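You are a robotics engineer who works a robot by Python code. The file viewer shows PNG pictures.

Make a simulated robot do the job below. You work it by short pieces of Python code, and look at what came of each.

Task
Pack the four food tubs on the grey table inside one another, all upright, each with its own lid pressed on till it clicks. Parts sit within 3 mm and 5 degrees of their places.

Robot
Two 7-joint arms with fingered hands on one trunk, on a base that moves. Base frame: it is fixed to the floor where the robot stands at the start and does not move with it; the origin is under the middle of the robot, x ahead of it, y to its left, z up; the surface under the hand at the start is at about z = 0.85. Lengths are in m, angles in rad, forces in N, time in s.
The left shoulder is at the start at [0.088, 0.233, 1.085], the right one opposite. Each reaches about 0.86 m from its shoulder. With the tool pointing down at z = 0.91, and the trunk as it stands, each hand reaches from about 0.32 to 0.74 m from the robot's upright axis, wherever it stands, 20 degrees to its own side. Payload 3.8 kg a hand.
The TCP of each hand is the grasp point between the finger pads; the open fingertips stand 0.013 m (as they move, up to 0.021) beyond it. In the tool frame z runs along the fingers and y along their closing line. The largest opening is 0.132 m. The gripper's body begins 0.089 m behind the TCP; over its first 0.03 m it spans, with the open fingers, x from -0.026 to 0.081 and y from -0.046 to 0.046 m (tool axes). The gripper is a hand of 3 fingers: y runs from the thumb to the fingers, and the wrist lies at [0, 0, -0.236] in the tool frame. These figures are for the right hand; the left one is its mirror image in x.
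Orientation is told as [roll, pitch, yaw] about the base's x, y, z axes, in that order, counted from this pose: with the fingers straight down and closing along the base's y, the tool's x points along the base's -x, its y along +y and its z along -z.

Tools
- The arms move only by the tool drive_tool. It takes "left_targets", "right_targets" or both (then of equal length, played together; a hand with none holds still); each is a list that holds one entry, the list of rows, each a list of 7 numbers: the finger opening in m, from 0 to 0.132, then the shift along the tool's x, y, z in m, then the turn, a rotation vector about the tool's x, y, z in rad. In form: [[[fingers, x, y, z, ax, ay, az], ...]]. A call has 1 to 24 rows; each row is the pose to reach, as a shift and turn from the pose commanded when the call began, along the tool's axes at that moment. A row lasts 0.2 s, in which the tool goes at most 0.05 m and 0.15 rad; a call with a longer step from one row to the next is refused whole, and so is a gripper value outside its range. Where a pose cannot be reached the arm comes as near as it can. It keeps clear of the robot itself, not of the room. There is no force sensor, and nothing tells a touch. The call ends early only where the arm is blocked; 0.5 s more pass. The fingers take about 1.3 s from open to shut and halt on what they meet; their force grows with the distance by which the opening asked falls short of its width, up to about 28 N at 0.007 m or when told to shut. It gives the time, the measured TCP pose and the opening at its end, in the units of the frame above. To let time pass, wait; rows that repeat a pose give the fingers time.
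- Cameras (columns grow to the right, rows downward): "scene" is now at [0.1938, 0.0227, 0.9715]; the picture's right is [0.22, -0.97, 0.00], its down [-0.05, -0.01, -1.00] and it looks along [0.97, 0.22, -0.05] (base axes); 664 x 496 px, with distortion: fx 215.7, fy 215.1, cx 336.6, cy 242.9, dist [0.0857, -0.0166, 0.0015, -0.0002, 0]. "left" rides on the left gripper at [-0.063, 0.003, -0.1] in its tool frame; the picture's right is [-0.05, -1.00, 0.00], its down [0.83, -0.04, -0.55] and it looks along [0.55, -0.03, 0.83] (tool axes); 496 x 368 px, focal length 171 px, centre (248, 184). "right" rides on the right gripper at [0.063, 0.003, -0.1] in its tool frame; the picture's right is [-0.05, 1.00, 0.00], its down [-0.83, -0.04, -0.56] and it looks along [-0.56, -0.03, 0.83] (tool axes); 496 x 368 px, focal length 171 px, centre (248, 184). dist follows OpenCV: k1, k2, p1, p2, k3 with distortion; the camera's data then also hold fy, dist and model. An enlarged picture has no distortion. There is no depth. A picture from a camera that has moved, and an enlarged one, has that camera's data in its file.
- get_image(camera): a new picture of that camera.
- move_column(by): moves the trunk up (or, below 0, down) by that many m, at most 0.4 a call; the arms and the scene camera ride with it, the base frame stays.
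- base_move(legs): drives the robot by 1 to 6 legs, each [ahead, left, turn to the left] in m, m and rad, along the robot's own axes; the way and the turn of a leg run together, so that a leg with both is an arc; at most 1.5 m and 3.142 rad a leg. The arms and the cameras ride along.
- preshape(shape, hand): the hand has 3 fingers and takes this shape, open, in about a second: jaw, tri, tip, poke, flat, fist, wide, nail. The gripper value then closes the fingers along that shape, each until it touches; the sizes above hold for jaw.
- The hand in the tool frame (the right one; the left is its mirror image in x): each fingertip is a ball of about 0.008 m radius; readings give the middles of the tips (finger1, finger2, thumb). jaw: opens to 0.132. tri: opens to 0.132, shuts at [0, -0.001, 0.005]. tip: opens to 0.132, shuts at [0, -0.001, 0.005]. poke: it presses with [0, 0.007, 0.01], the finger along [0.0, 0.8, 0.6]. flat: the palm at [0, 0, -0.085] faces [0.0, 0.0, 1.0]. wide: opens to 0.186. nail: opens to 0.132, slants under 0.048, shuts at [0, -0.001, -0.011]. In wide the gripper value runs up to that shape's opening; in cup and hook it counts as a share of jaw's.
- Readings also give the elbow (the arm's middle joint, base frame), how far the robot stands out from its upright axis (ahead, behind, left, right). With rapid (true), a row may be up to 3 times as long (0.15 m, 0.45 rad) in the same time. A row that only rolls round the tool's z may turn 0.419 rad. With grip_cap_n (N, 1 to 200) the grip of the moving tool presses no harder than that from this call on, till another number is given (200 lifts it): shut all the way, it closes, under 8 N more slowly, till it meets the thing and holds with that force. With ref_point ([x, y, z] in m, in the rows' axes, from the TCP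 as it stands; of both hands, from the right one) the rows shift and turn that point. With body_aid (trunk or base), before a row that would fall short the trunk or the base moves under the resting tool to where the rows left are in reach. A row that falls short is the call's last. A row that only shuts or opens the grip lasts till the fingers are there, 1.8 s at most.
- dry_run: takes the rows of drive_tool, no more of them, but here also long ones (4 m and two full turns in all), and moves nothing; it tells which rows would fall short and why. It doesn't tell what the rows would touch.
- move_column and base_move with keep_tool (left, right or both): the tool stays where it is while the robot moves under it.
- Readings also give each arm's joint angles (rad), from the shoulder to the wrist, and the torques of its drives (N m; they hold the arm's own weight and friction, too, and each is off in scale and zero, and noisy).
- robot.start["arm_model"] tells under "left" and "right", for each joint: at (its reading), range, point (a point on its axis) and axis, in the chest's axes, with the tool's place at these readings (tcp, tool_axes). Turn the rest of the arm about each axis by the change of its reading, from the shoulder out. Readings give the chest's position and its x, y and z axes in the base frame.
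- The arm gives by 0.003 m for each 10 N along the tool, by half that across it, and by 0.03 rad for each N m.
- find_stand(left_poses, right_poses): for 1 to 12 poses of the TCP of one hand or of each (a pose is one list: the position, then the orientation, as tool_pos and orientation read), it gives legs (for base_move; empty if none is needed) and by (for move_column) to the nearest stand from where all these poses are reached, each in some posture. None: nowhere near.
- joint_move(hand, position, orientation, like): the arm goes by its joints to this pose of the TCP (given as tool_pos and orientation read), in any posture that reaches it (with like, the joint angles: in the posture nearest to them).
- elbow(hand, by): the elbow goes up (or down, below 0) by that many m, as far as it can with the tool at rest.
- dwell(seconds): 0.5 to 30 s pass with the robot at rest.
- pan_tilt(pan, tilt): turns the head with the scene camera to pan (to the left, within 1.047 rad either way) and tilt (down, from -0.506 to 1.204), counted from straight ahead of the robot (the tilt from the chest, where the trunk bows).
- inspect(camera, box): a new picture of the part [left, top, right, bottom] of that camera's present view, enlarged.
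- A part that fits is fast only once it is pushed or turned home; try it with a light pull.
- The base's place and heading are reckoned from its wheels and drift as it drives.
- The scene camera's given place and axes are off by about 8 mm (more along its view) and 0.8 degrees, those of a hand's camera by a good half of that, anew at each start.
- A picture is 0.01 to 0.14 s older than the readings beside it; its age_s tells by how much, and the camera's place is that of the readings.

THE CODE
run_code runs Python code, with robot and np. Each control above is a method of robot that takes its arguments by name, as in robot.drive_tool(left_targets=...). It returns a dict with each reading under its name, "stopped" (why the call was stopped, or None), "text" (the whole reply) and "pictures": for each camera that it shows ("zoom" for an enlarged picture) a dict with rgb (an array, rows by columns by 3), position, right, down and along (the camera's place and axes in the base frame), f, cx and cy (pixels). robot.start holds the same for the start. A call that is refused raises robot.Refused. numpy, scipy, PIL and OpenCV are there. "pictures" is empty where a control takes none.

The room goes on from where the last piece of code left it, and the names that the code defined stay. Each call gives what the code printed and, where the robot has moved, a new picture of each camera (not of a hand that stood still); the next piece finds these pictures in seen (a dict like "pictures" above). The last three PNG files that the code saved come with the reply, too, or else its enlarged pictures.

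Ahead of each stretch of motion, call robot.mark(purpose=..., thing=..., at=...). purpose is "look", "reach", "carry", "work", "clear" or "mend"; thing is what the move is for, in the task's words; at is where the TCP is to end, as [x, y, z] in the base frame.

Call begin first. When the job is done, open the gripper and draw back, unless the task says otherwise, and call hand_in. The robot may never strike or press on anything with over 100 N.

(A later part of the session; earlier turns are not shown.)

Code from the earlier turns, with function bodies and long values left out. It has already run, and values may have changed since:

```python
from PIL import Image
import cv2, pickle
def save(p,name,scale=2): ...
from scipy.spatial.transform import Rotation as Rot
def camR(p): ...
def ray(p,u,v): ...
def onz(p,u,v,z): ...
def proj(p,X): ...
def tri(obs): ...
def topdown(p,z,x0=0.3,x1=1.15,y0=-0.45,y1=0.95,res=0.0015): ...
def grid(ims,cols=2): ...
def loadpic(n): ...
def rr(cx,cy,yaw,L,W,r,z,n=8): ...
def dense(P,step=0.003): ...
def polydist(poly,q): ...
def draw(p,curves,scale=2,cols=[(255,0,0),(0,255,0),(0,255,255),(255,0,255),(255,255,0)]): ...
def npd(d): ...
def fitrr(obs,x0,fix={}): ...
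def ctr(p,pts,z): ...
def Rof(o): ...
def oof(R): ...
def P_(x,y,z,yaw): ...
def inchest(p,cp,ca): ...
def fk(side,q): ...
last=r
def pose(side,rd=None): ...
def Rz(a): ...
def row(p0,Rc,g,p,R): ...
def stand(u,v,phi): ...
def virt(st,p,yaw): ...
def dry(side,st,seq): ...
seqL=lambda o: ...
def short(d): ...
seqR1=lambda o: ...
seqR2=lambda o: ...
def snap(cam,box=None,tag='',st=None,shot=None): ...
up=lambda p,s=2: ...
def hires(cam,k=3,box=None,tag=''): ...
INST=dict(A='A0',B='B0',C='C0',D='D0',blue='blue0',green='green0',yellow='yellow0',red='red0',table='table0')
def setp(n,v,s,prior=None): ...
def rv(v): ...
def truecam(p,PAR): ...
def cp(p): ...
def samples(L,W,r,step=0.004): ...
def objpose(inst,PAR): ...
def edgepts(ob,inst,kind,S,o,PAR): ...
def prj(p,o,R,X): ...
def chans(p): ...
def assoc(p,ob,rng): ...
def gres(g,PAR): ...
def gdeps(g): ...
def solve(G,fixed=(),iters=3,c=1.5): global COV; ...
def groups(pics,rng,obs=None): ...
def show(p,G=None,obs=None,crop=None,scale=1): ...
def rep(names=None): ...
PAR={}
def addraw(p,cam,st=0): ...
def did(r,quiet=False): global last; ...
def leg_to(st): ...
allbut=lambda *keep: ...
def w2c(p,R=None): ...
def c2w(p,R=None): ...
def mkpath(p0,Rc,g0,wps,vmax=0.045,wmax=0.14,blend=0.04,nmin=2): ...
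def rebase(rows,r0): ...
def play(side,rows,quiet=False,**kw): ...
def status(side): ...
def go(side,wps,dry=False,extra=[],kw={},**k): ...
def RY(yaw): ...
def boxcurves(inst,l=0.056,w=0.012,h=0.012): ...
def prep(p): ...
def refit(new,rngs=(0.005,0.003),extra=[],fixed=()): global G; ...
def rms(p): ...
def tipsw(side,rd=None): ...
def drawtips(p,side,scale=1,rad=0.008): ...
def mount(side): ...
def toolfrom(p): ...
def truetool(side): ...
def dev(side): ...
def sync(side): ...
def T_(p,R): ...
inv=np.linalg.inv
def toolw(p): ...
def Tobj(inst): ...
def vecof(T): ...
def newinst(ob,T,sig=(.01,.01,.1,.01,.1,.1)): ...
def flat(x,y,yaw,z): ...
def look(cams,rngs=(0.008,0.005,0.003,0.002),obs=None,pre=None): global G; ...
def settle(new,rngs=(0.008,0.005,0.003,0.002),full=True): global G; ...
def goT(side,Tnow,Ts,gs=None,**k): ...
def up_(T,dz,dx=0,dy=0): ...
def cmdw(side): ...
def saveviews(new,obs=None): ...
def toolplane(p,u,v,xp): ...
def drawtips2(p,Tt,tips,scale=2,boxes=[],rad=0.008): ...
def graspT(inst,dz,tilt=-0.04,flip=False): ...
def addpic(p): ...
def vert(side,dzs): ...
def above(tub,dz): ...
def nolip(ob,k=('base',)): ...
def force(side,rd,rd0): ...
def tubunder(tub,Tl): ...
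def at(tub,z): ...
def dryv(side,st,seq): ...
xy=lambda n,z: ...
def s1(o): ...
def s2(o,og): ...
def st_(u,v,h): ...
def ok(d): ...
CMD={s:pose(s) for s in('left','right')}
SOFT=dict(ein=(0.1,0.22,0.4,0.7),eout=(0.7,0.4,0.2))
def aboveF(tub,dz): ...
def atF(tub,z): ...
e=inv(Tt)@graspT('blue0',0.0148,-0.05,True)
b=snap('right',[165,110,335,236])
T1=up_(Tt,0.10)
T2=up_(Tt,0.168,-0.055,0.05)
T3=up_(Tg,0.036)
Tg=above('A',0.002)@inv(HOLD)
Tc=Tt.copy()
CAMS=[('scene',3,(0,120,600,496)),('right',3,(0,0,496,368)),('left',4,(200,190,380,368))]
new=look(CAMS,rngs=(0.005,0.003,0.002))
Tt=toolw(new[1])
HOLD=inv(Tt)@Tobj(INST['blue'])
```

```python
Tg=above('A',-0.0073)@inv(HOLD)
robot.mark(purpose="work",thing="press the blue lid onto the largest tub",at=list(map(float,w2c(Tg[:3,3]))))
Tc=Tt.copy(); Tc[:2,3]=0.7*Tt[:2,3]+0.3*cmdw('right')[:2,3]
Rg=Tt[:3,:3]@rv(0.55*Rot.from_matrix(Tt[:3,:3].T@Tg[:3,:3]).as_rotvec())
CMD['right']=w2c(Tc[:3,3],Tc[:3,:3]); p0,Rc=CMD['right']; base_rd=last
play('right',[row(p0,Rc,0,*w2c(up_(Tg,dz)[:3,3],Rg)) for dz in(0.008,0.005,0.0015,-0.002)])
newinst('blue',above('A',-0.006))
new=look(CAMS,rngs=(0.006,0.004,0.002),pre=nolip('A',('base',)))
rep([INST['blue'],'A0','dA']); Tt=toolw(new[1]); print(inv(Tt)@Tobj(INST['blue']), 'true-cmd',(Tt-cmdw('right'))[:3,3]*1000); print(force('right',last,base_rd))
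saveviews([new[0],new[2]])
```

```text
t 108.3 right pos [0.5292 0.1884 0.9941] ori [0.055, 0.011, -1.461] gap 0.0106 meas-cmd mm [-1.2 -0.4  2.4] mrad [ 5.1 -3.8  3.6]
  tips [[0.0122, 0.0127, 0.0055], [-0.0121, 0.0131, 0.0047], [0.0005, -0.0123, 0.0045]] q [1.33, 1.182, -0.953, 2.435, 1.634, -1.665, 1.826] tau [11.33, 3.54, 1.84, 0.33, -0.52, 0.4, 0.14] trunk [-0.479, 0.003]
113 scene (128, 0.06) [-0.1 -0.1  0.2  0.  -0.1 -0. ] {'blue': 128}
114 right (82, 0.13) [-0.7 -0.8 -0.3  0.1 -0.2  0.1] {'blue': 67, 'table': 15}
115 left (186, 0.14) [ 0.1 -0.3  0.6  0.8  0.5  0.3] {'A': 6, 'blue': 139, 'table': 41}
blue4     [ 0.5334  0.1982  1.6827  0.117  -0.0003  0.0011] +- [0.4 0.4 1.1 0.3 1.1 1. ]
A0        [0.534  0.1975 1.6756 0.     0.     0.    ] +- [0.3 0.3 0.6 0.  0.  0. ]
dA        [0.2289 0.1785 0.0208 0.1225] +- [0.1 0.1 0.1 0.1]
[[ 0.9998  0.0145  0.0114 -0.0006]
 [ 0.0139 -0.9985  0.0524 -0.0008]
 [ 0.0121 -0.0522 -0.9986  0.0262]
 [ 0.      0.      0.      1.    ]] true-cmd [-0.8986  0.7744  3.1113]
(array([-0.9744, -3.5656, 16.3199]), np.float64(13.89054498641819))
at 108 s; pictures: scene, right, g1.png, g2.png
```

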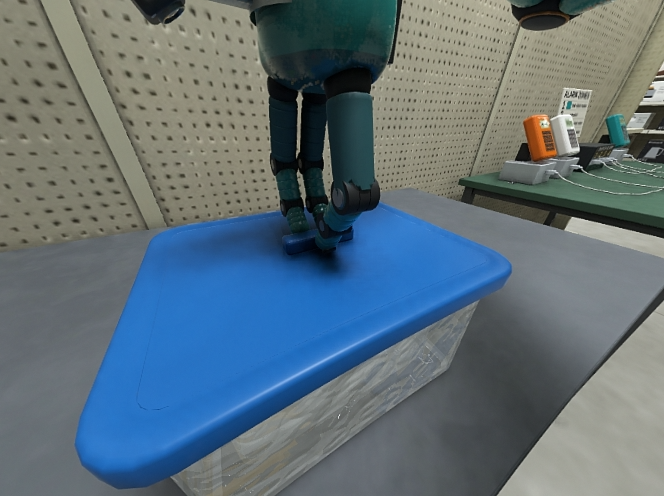

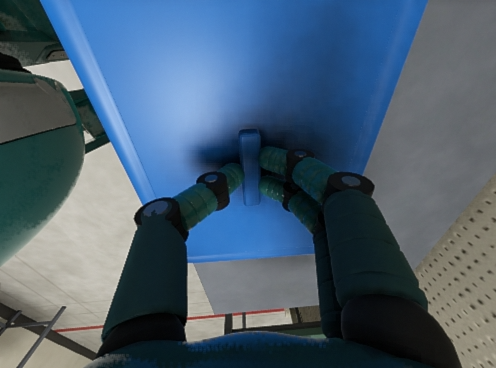

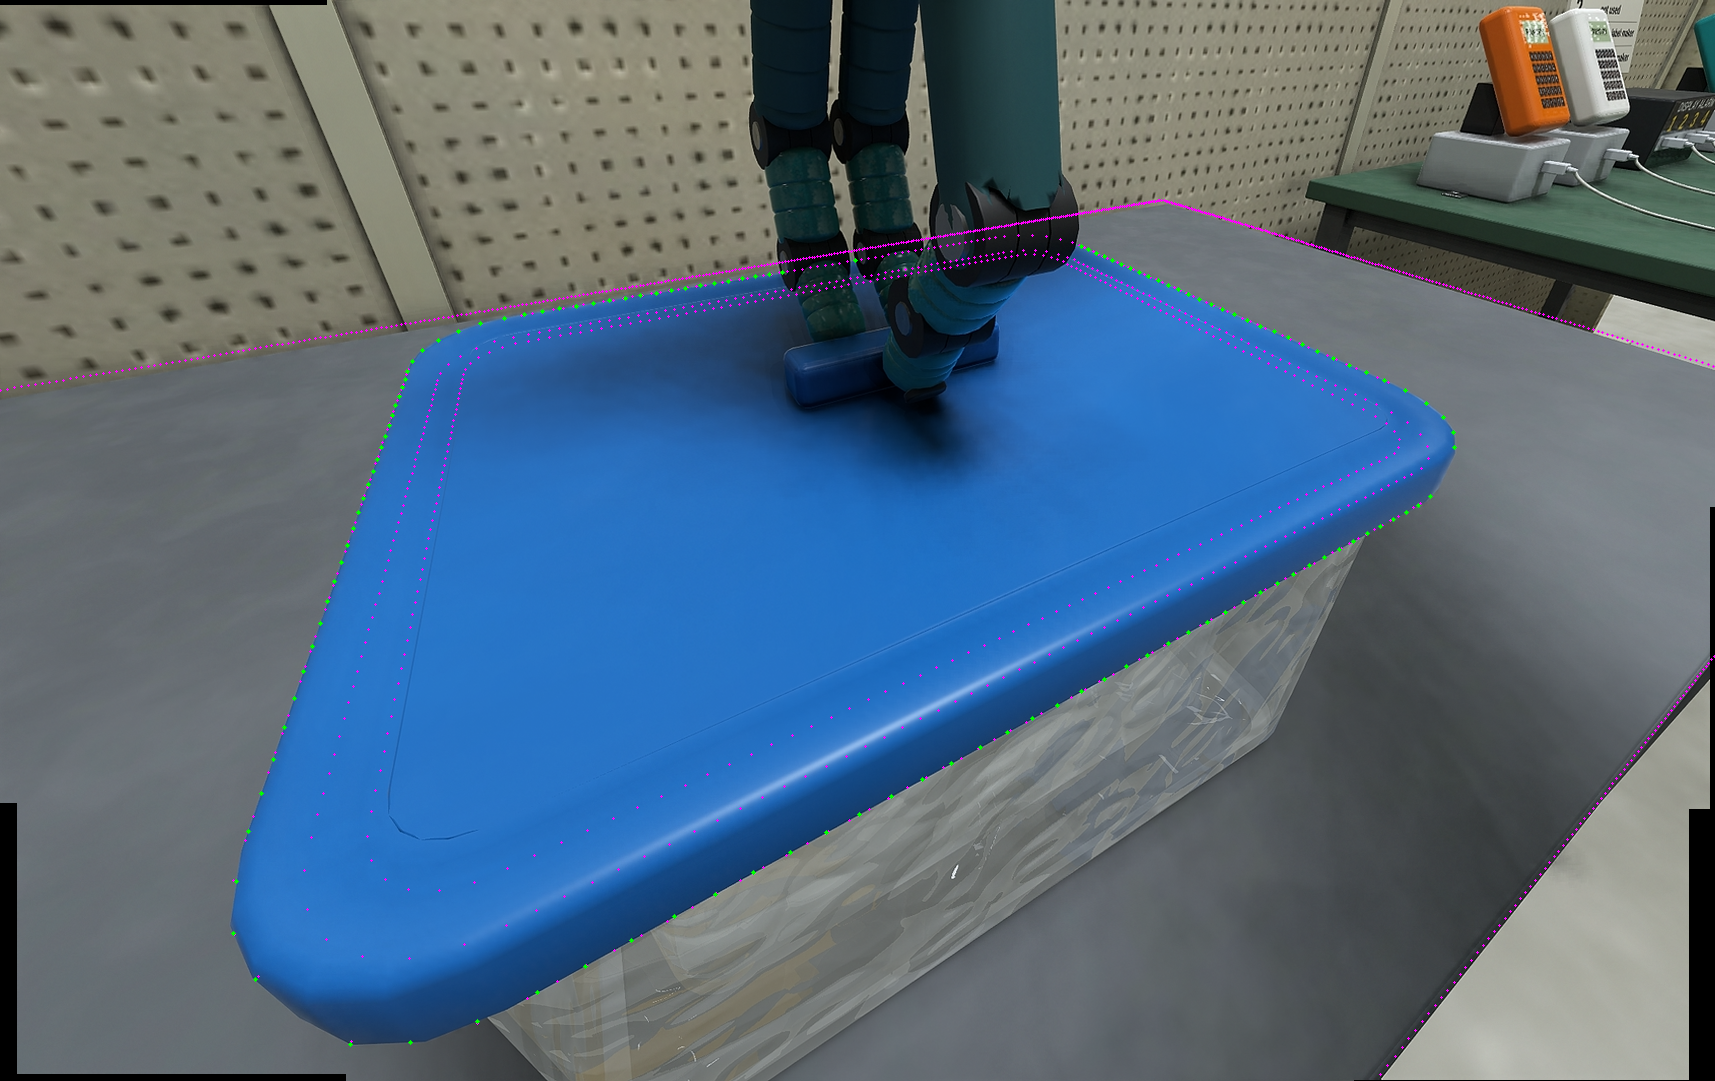

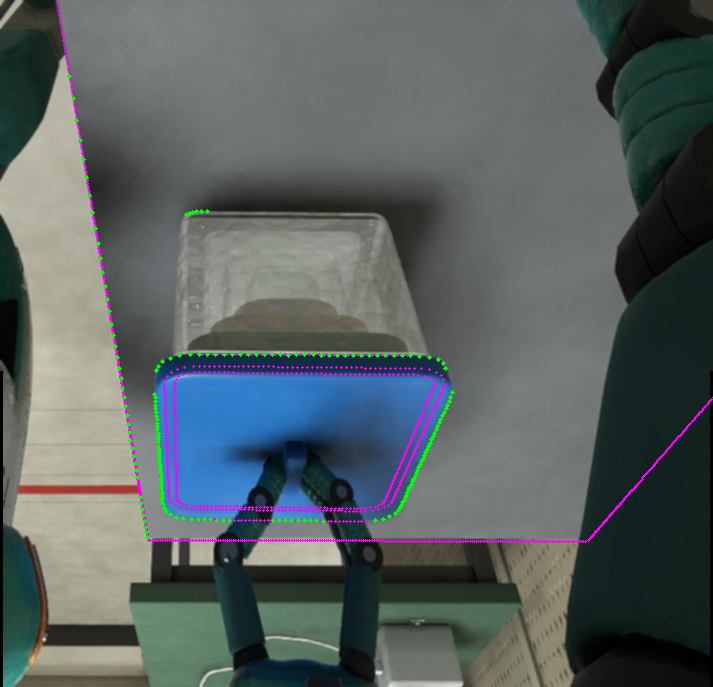

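```python
play('right',vert('right',[-0.0035,-0.007,-0.010]))
newinst('blue',above('A',-0.007))
new=look(CAMS,rngs=(0.004,0.002),pre=nolip('A',('base',)))
rep([INST['blue'],'A0','dA']); Tt=toolw(new[1]); print(inv(Tt)@Tobj(INST['blue']), 'true-cmd',(Tt-cmdw('right'))[:3,3]*1000); print(force('right',last,base_rd))
saveviews([new[0],new[2]])
```

```text
t 109.2 right pos [0.5292 0.1889 0.991 ] ori [0.053, 0.012, -1.461] gap 0.013 meas-cmd mm [-1.2  0.1  9.3] mrad [ 5.9 -1.7  3.6]
  tips [[0.0126, 0.0147, 0.0042], [-0.0121, 0.0131, 0.0047], [-0.0002, -0.0117, 0.0029]] q [1.321, 1.182, -0.955, 2.436, 1.627, -1.66, 1.822] tau [4.42, 3.68, -1.28, 1.11, -0.7, 0.56, 0.01] trunk [-0.479, 0.003]
116 scene (127, 0.07) [-0.   0.   0.  -0.   0.  -0.1] {'blue': 127}
117 right (80, 0.17) [ 0.7 -1.3 -0.  -0.3 -0.3  0.4] {'blue': 66, 'table': 14}
118 left (186, 0.18) [-0.   0.9  0.1  0.1  0.6  0.7] {'A': 6, 'blue': 140, 'table': 40}
blue5     [ 0.5334  0.1983  1.6822  0.1157 -0.0004  0.0025] +- [0.4 0.4 1.1 0.3 1.1 1. ]
A0        [0.534  0.1975 1.6756 0.     0.     0.    ] +- [0.3 0.3 0.6 0.  0.  0. ]
dA        [0.2289 0.1785 0.0208 0.1225] +- [0.1 0.1 0.1 0.1]
[[ 0.9998  0.0143  0.0156 -0.0001]
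 [ 0.0135 -0.9985  0.0528  0.0004]
 [ 0.0163 -0.0526 -0.9985  0.025 ]
 [ 0.      0.      0.      1.    ]] true-cmd [-1.8829  0.1402 10.5944]
(array([-1.9462, -2.1987, 34.8605]), np.float64(32.57646986618261))
at 109 s; pictures: scene, g1.png, g2.png
```

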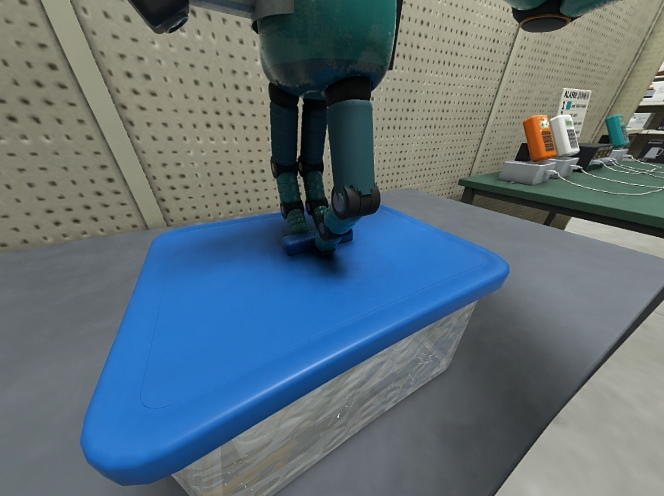

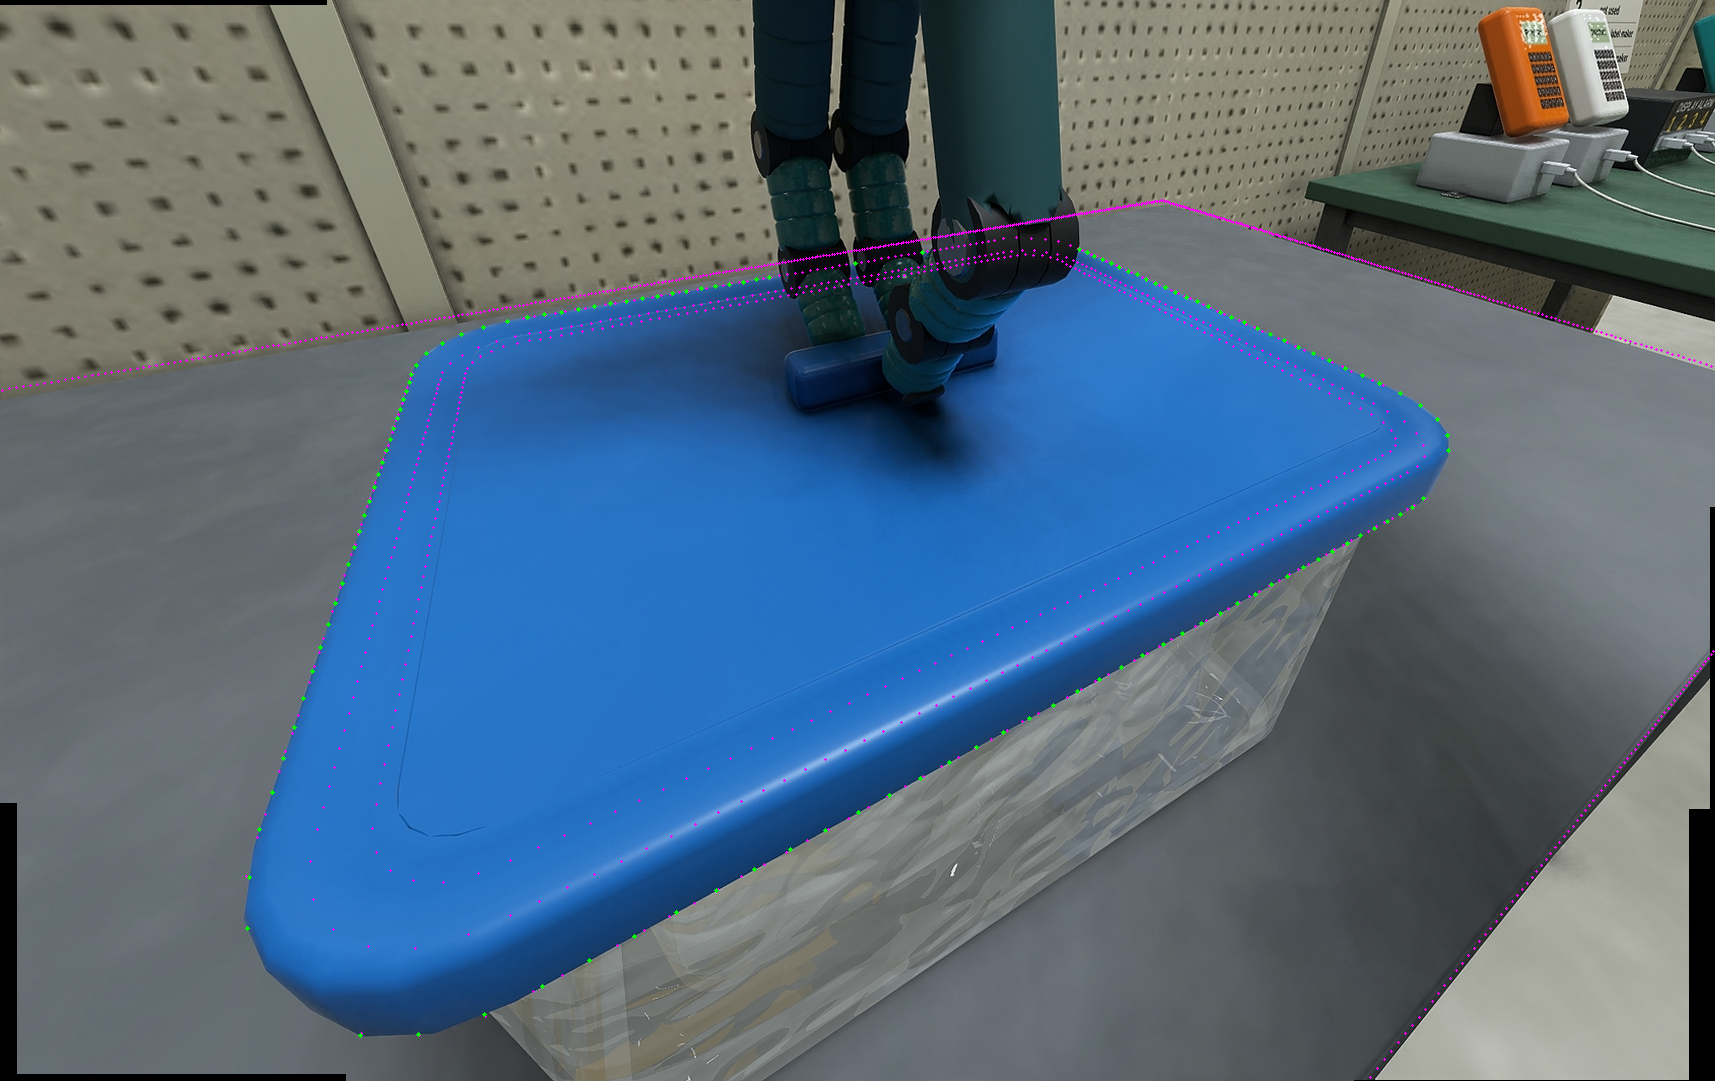

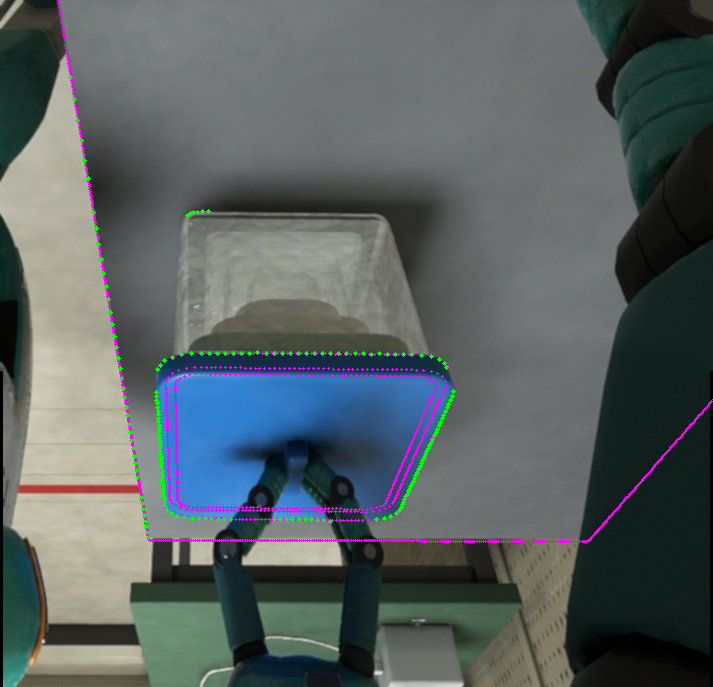

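```python
b0=snap('scene',[330,270,510,405]); l0=snap('left',[225,230,325,304])
robot.mark(purpose="work",thing="light pull on the blue lid",at=list(map(float,w2c(Tt[:3,3]+[0,0,0.007]))))
Tseat=Tt.copy()
play('right',vert('right',[0.005,0.009,0.011,0.0125,0.0145,0.0165,0.0185]))
newinst('blue',up_(Tobj(INST['blue']),0.004)); INST['A']=None
new=look(CAMS,rngs=(0.006,0.004,0.002))
rep([INST['blue']]); Tt=toolw(new[1]); HOLD=inv(Tt)@Tobj(INST['blue']); print(HOLD,'true-cmd',(Tt-cmdw('right'))[:3,3]*1000); print(force('right',last,base_rd))
b1=snap('scene',[330,270,510,405]); l1=snap('left',[225,230,325,304])
def basecurve(): x,y,yaw=PAR['A0'][:3]; L,W=PAR['dA'][:2]; i,r_=PAR['bA']; return [rr(x,y,yaw,L-2*i,W-2*i,r_,PAR['zt'][0])]
Image.fromarray(grid([draw(prep(b0),basecurve(),1),draw(prep(b1),basecurve(),1),cv2.resize(l0['rgb'],(664,493)),cv2.resize(l1['rgb'],(664,493))])).save('g1.png')
```

```text
t 111.1 right pos [0.5305 0.1867 0.9987] ori [0.051, 0.012, -1.462] gap 0.0105 meas-cmd mm [ 0.1 -2.1 -1.5] mrad [5.7 0.3 2.6]
  tips [[0.0118, 0.0125, 0.0054], [-0.0121, 0.0131, 0.0047], [0.0, -0.0135, 0.0032]] q [1.337, 1.189, -0.942, 2.436, 1.649, -1.669, 1.824] tau [18.81, 6.04, 5.58, 0.43, -0.25, -0.13, -0.01] trunk [-0.479, 0.003]
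119 scene (129, 0.41) [-0.2  0.1  0.2 -0.1  0.  -0.1] {'blue': 129}
120 right (83, 0.17) [-0.1  0.3 -0.8 -1.  -0.2  0.6] {'blue': 69, 'table': 14}
121 left (180, 0.19) [-1.2  0.8 -0.1  0.2 -0.1  0.5] {'blue': 140, 'table': 40}
blue6     [0.5339 0.1964 1.6819 0.119  0.0096 0.0001] +- [0.4 0.4 1.2 0.3 1.1 1. ]
[[ 0.9998  0.0137  0.0119  0.0002]
 [ 0.013  -0.9982  0.0588 -0.001 ]
 [ 0.0127 -0.0586 -0.9982  0.0271]
 [ 0.      0.      0.      1.    ]] true-cmd [-0.0061 -1.8313 -2.4625]
(array([ 0.2838,  1.2888, -8.5833]), np.float64(-7.752651234539138))
at 112 s; pictures: scene, right, g1.png
```

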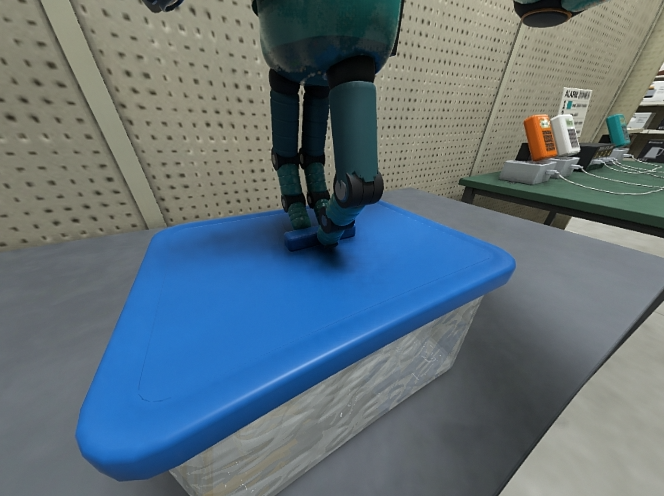

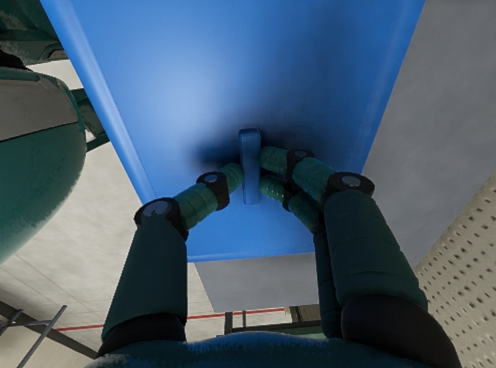

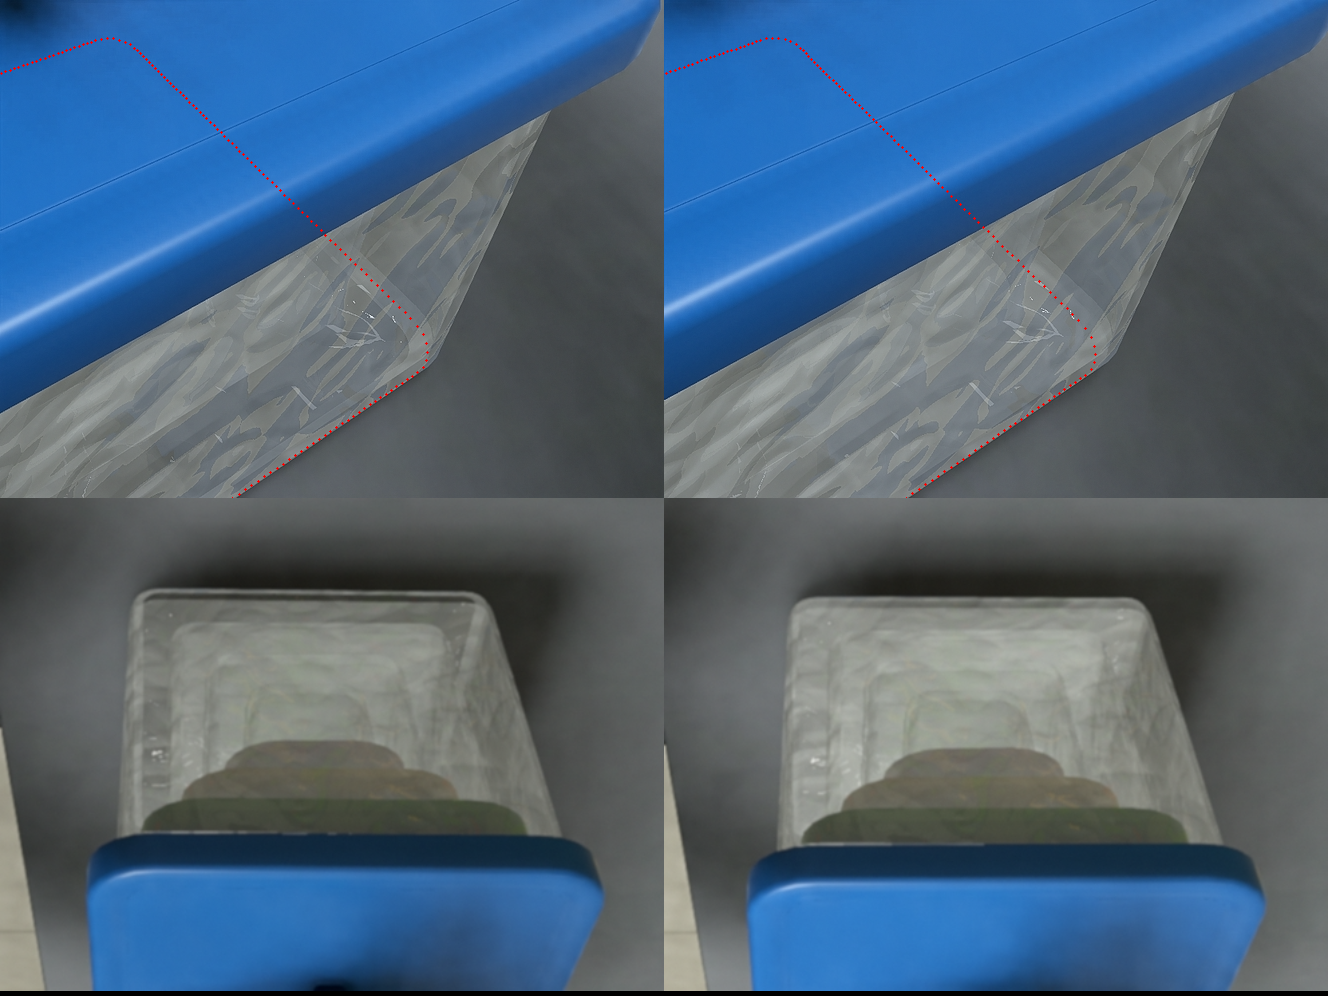

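```python
play('right',vert('right',[-0.002,-0.004,-0.0055]))
Tp=T_([0.55,0.02,1.11],RY(-1.3))
robot.mark(purpose="clear",thing="packed tubs",at=list(map(float,w2c(Tp[:3,3]))))
play('right',[[0.028,0,0,0,0,0,0]])
T0=cmdw('right')
go('right',[(up_(T0,0.07)[:3,3],T0[:3,:3],0.04),(Tp[:3,3],Tp[:3,:3],0.132)],vmax=0.04,blend=0.035,ein=(0.25,0.6))
newinst('blue',up_(Tobj('blue5'),0,0,-0.001),(.005,.005,.05,.003,.02,.02)); newinst('A',up_(Tobj('A0'),0,0,-0.001),(.004,.004,.03,1e-6,1e-6,1e-6))
new=look([('scene',3,(0,120,600,496)),('right',3,(0,0,496,368)),('left',5,(215,215,345,330))],rngs=(0.005,0.003,0.002),pre=nolip('A',('base',)))
rep([INST['blue'],INST['A'],'A0'])
Image.fromarray(new[0]['rgb']).save('g1.png'); Image.fromarray(up(new[2])).save('g2.png')
```

```text
t 112.9 right pos [0.531  0.1876 0.9941] ori [0.052, 0.01, -1.461] gap 0.0105 meas-cmd mm [ 0.6 -1.2 -0.6] mrad [ 3.8 -0.9  3.6]
  tips [[0.0118, 0.0125, 0.0054], [-0.0121, 0.0131, 0.0047], [0.0, -0.0135, 0.0032]] q [1.328, 1.183, -0.951, 2.436, 1.634, -1.665, 1.826] tau [16.16, 4.8, 4.05, 0.62, -0.41, 0.28, 0.07] trunk [-0.479, 0.003]
t 114.2 right pos [0.5314 0.1878 0.9939] ori [0.052, 0.01, -1.46] gap 0.0301 meas-cmd mm [ 1.  -1.  -0.8] mrad [ 3.8 -0.9  4.6]
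  tips [[0.0117, 0.022, 0.0049], [-0.0127, 0.0218, 0.0054], [-0.0004, -0.0245, 0.0038]] q [1.328, 1.183, -0.951, 2.433, 1.635, -1.665, 1.822] tau [14.92, 4.84, 3.18, 0.88, 0.27, 0.02, 0.02] trunk [-0.479, 0.003]
9 rows; every row is in reach
t 116.5 right pos [0.5433 0.0102 1.1098] ori [0.002, -0.001, -1.321] gap 0.1202 meas-cmd mm [-0.6 -0.6 -0.2] mrad [-0.5 -2.2 -4.6]
  tips [[0.0116, 0.0702, 0.0064], [-0.0112, 0.0698, 0.0058], [-0.0003, -0.0745, 0.0043]] q [1.182, 2.066, -0.654, 2.372, 2.162, -1.585, 0.899] tau [5.85, 5.48, 3.51, -1.8, -0.27, -0.14, 0.1] trunk [-0.479, 0.003]
122 scene (151, 0.07) [-0.  -0.1  0.2  0.1  0.  -0.1] {'blue': 151}
123 right (78, 0.07) [-0.4 -1.3 -0.4  0.7  0.2 -0.3] {'blue': 51, 'table': 27}
124 left (197, 0.11) [-0.8  0.7  0.   0.1 -0.7  0.4] {'A': 7, 'blue': 152, 'table': 38}
blue7     [0.5344 0.1978 1.6802 0.1157 0.0004 0.0018] +- [0.4 0.4 1.1 0.3 1.  1. ]
A1        [0.5347 0.1961 1.674  0.     0.     0.    ] +- [ 2.3  1.9 24.3  0.   0.   0. ]
A0        [0.534  0.1975 1.6755 0.     0.     0.    ] +- [0.3 0.3 0.6 0.  0.  0. ]
at 117 s; pictures: scene, right, g1.png, g2.png
```

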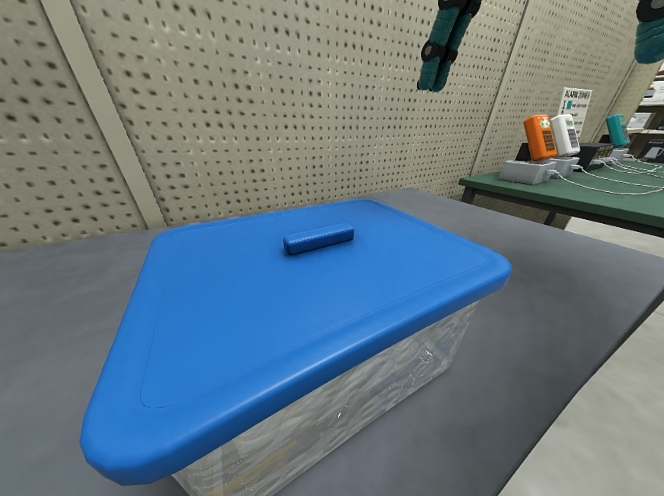

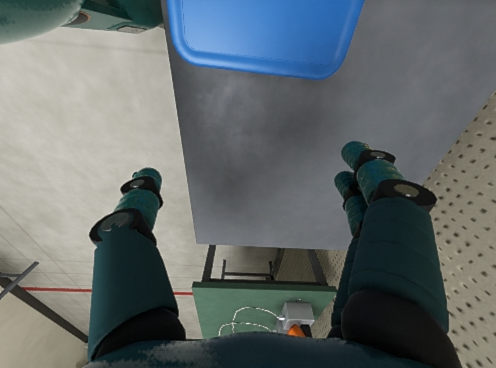

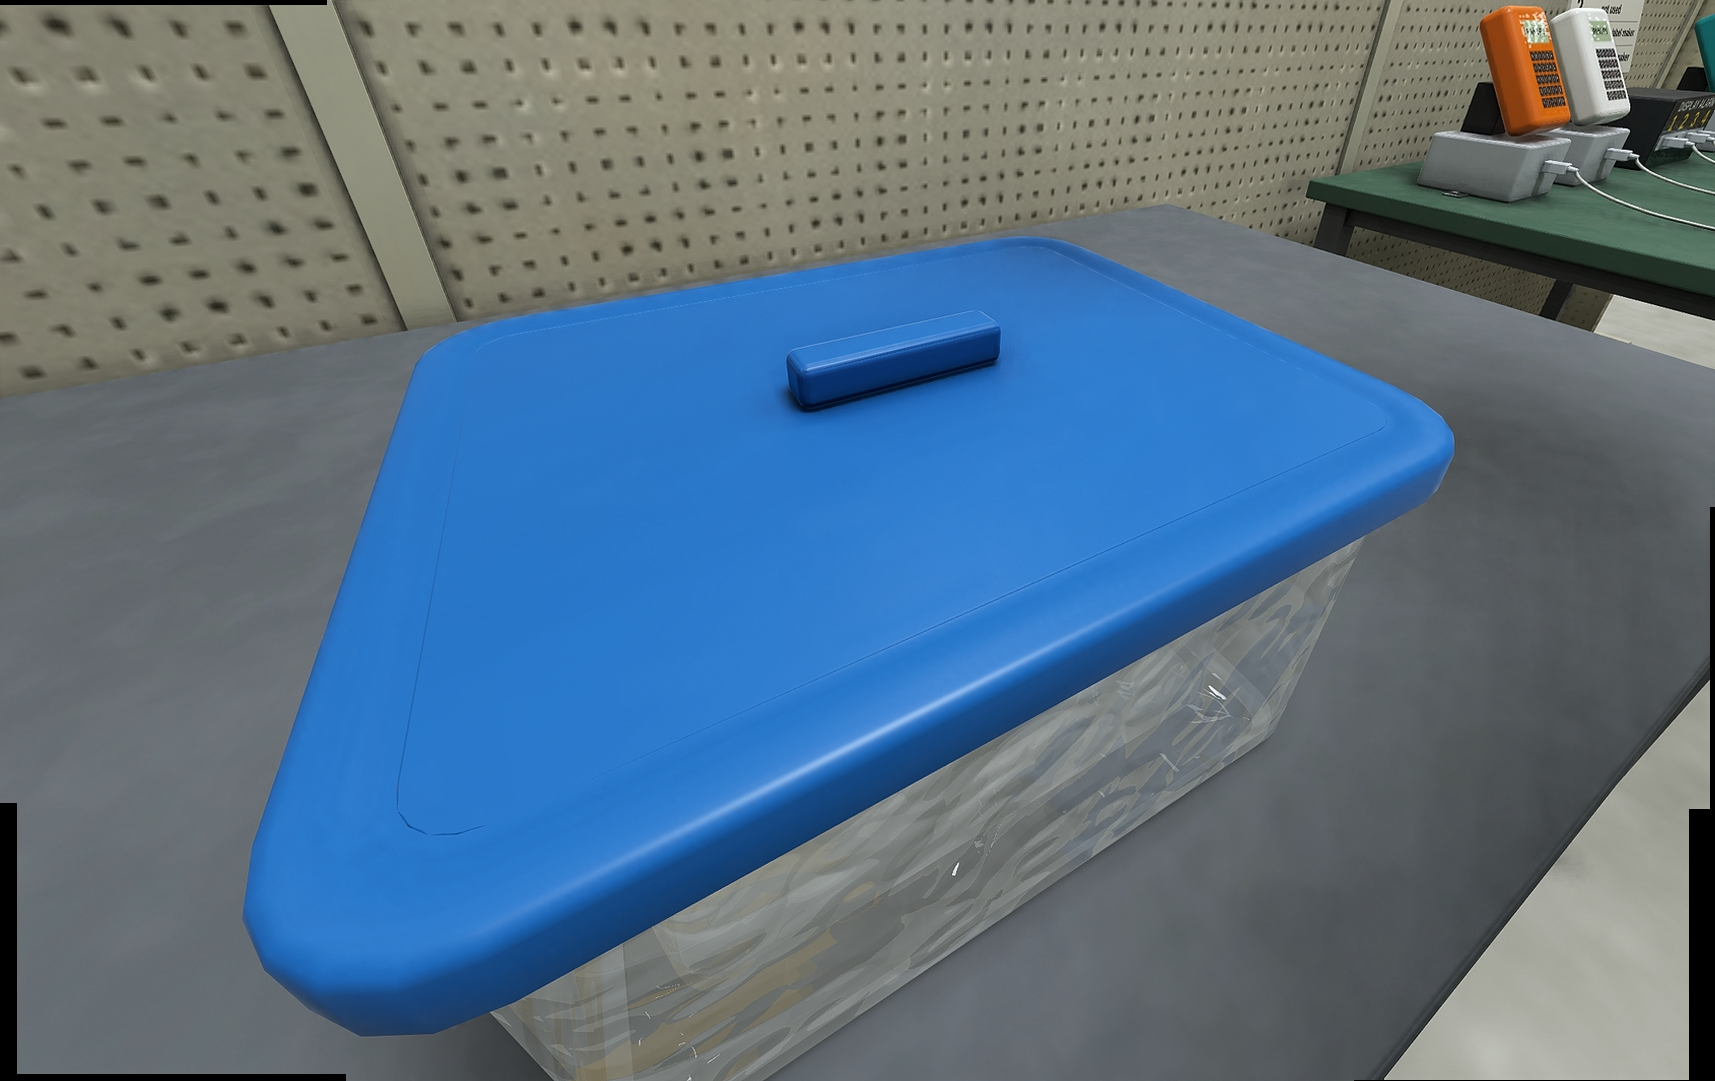

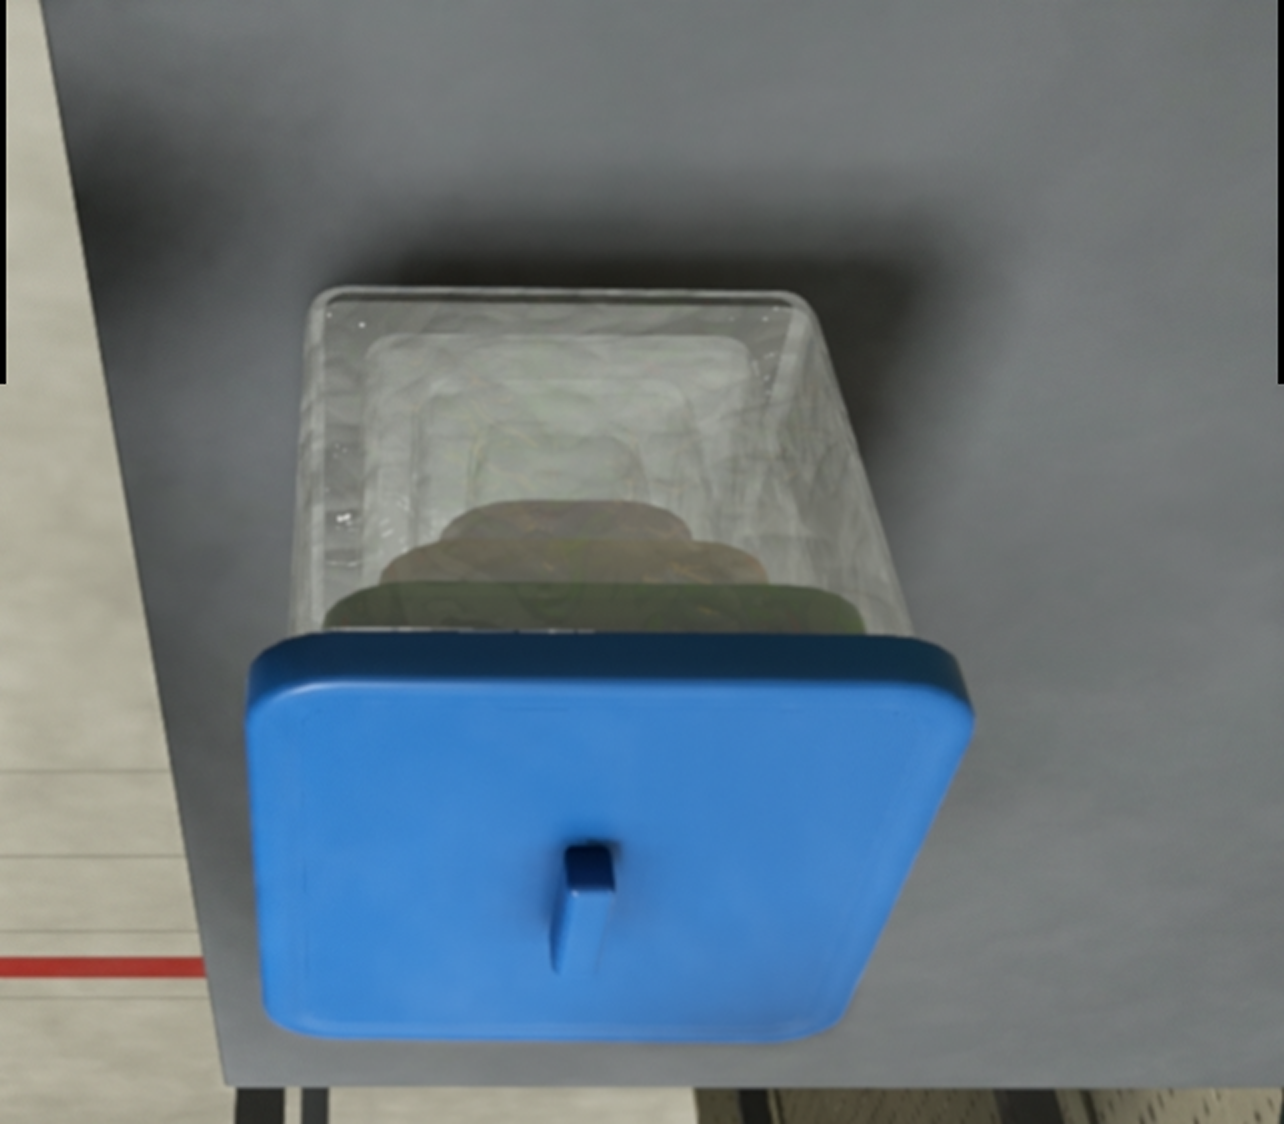

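Request:
hand_in()

```text
Handed in.
```

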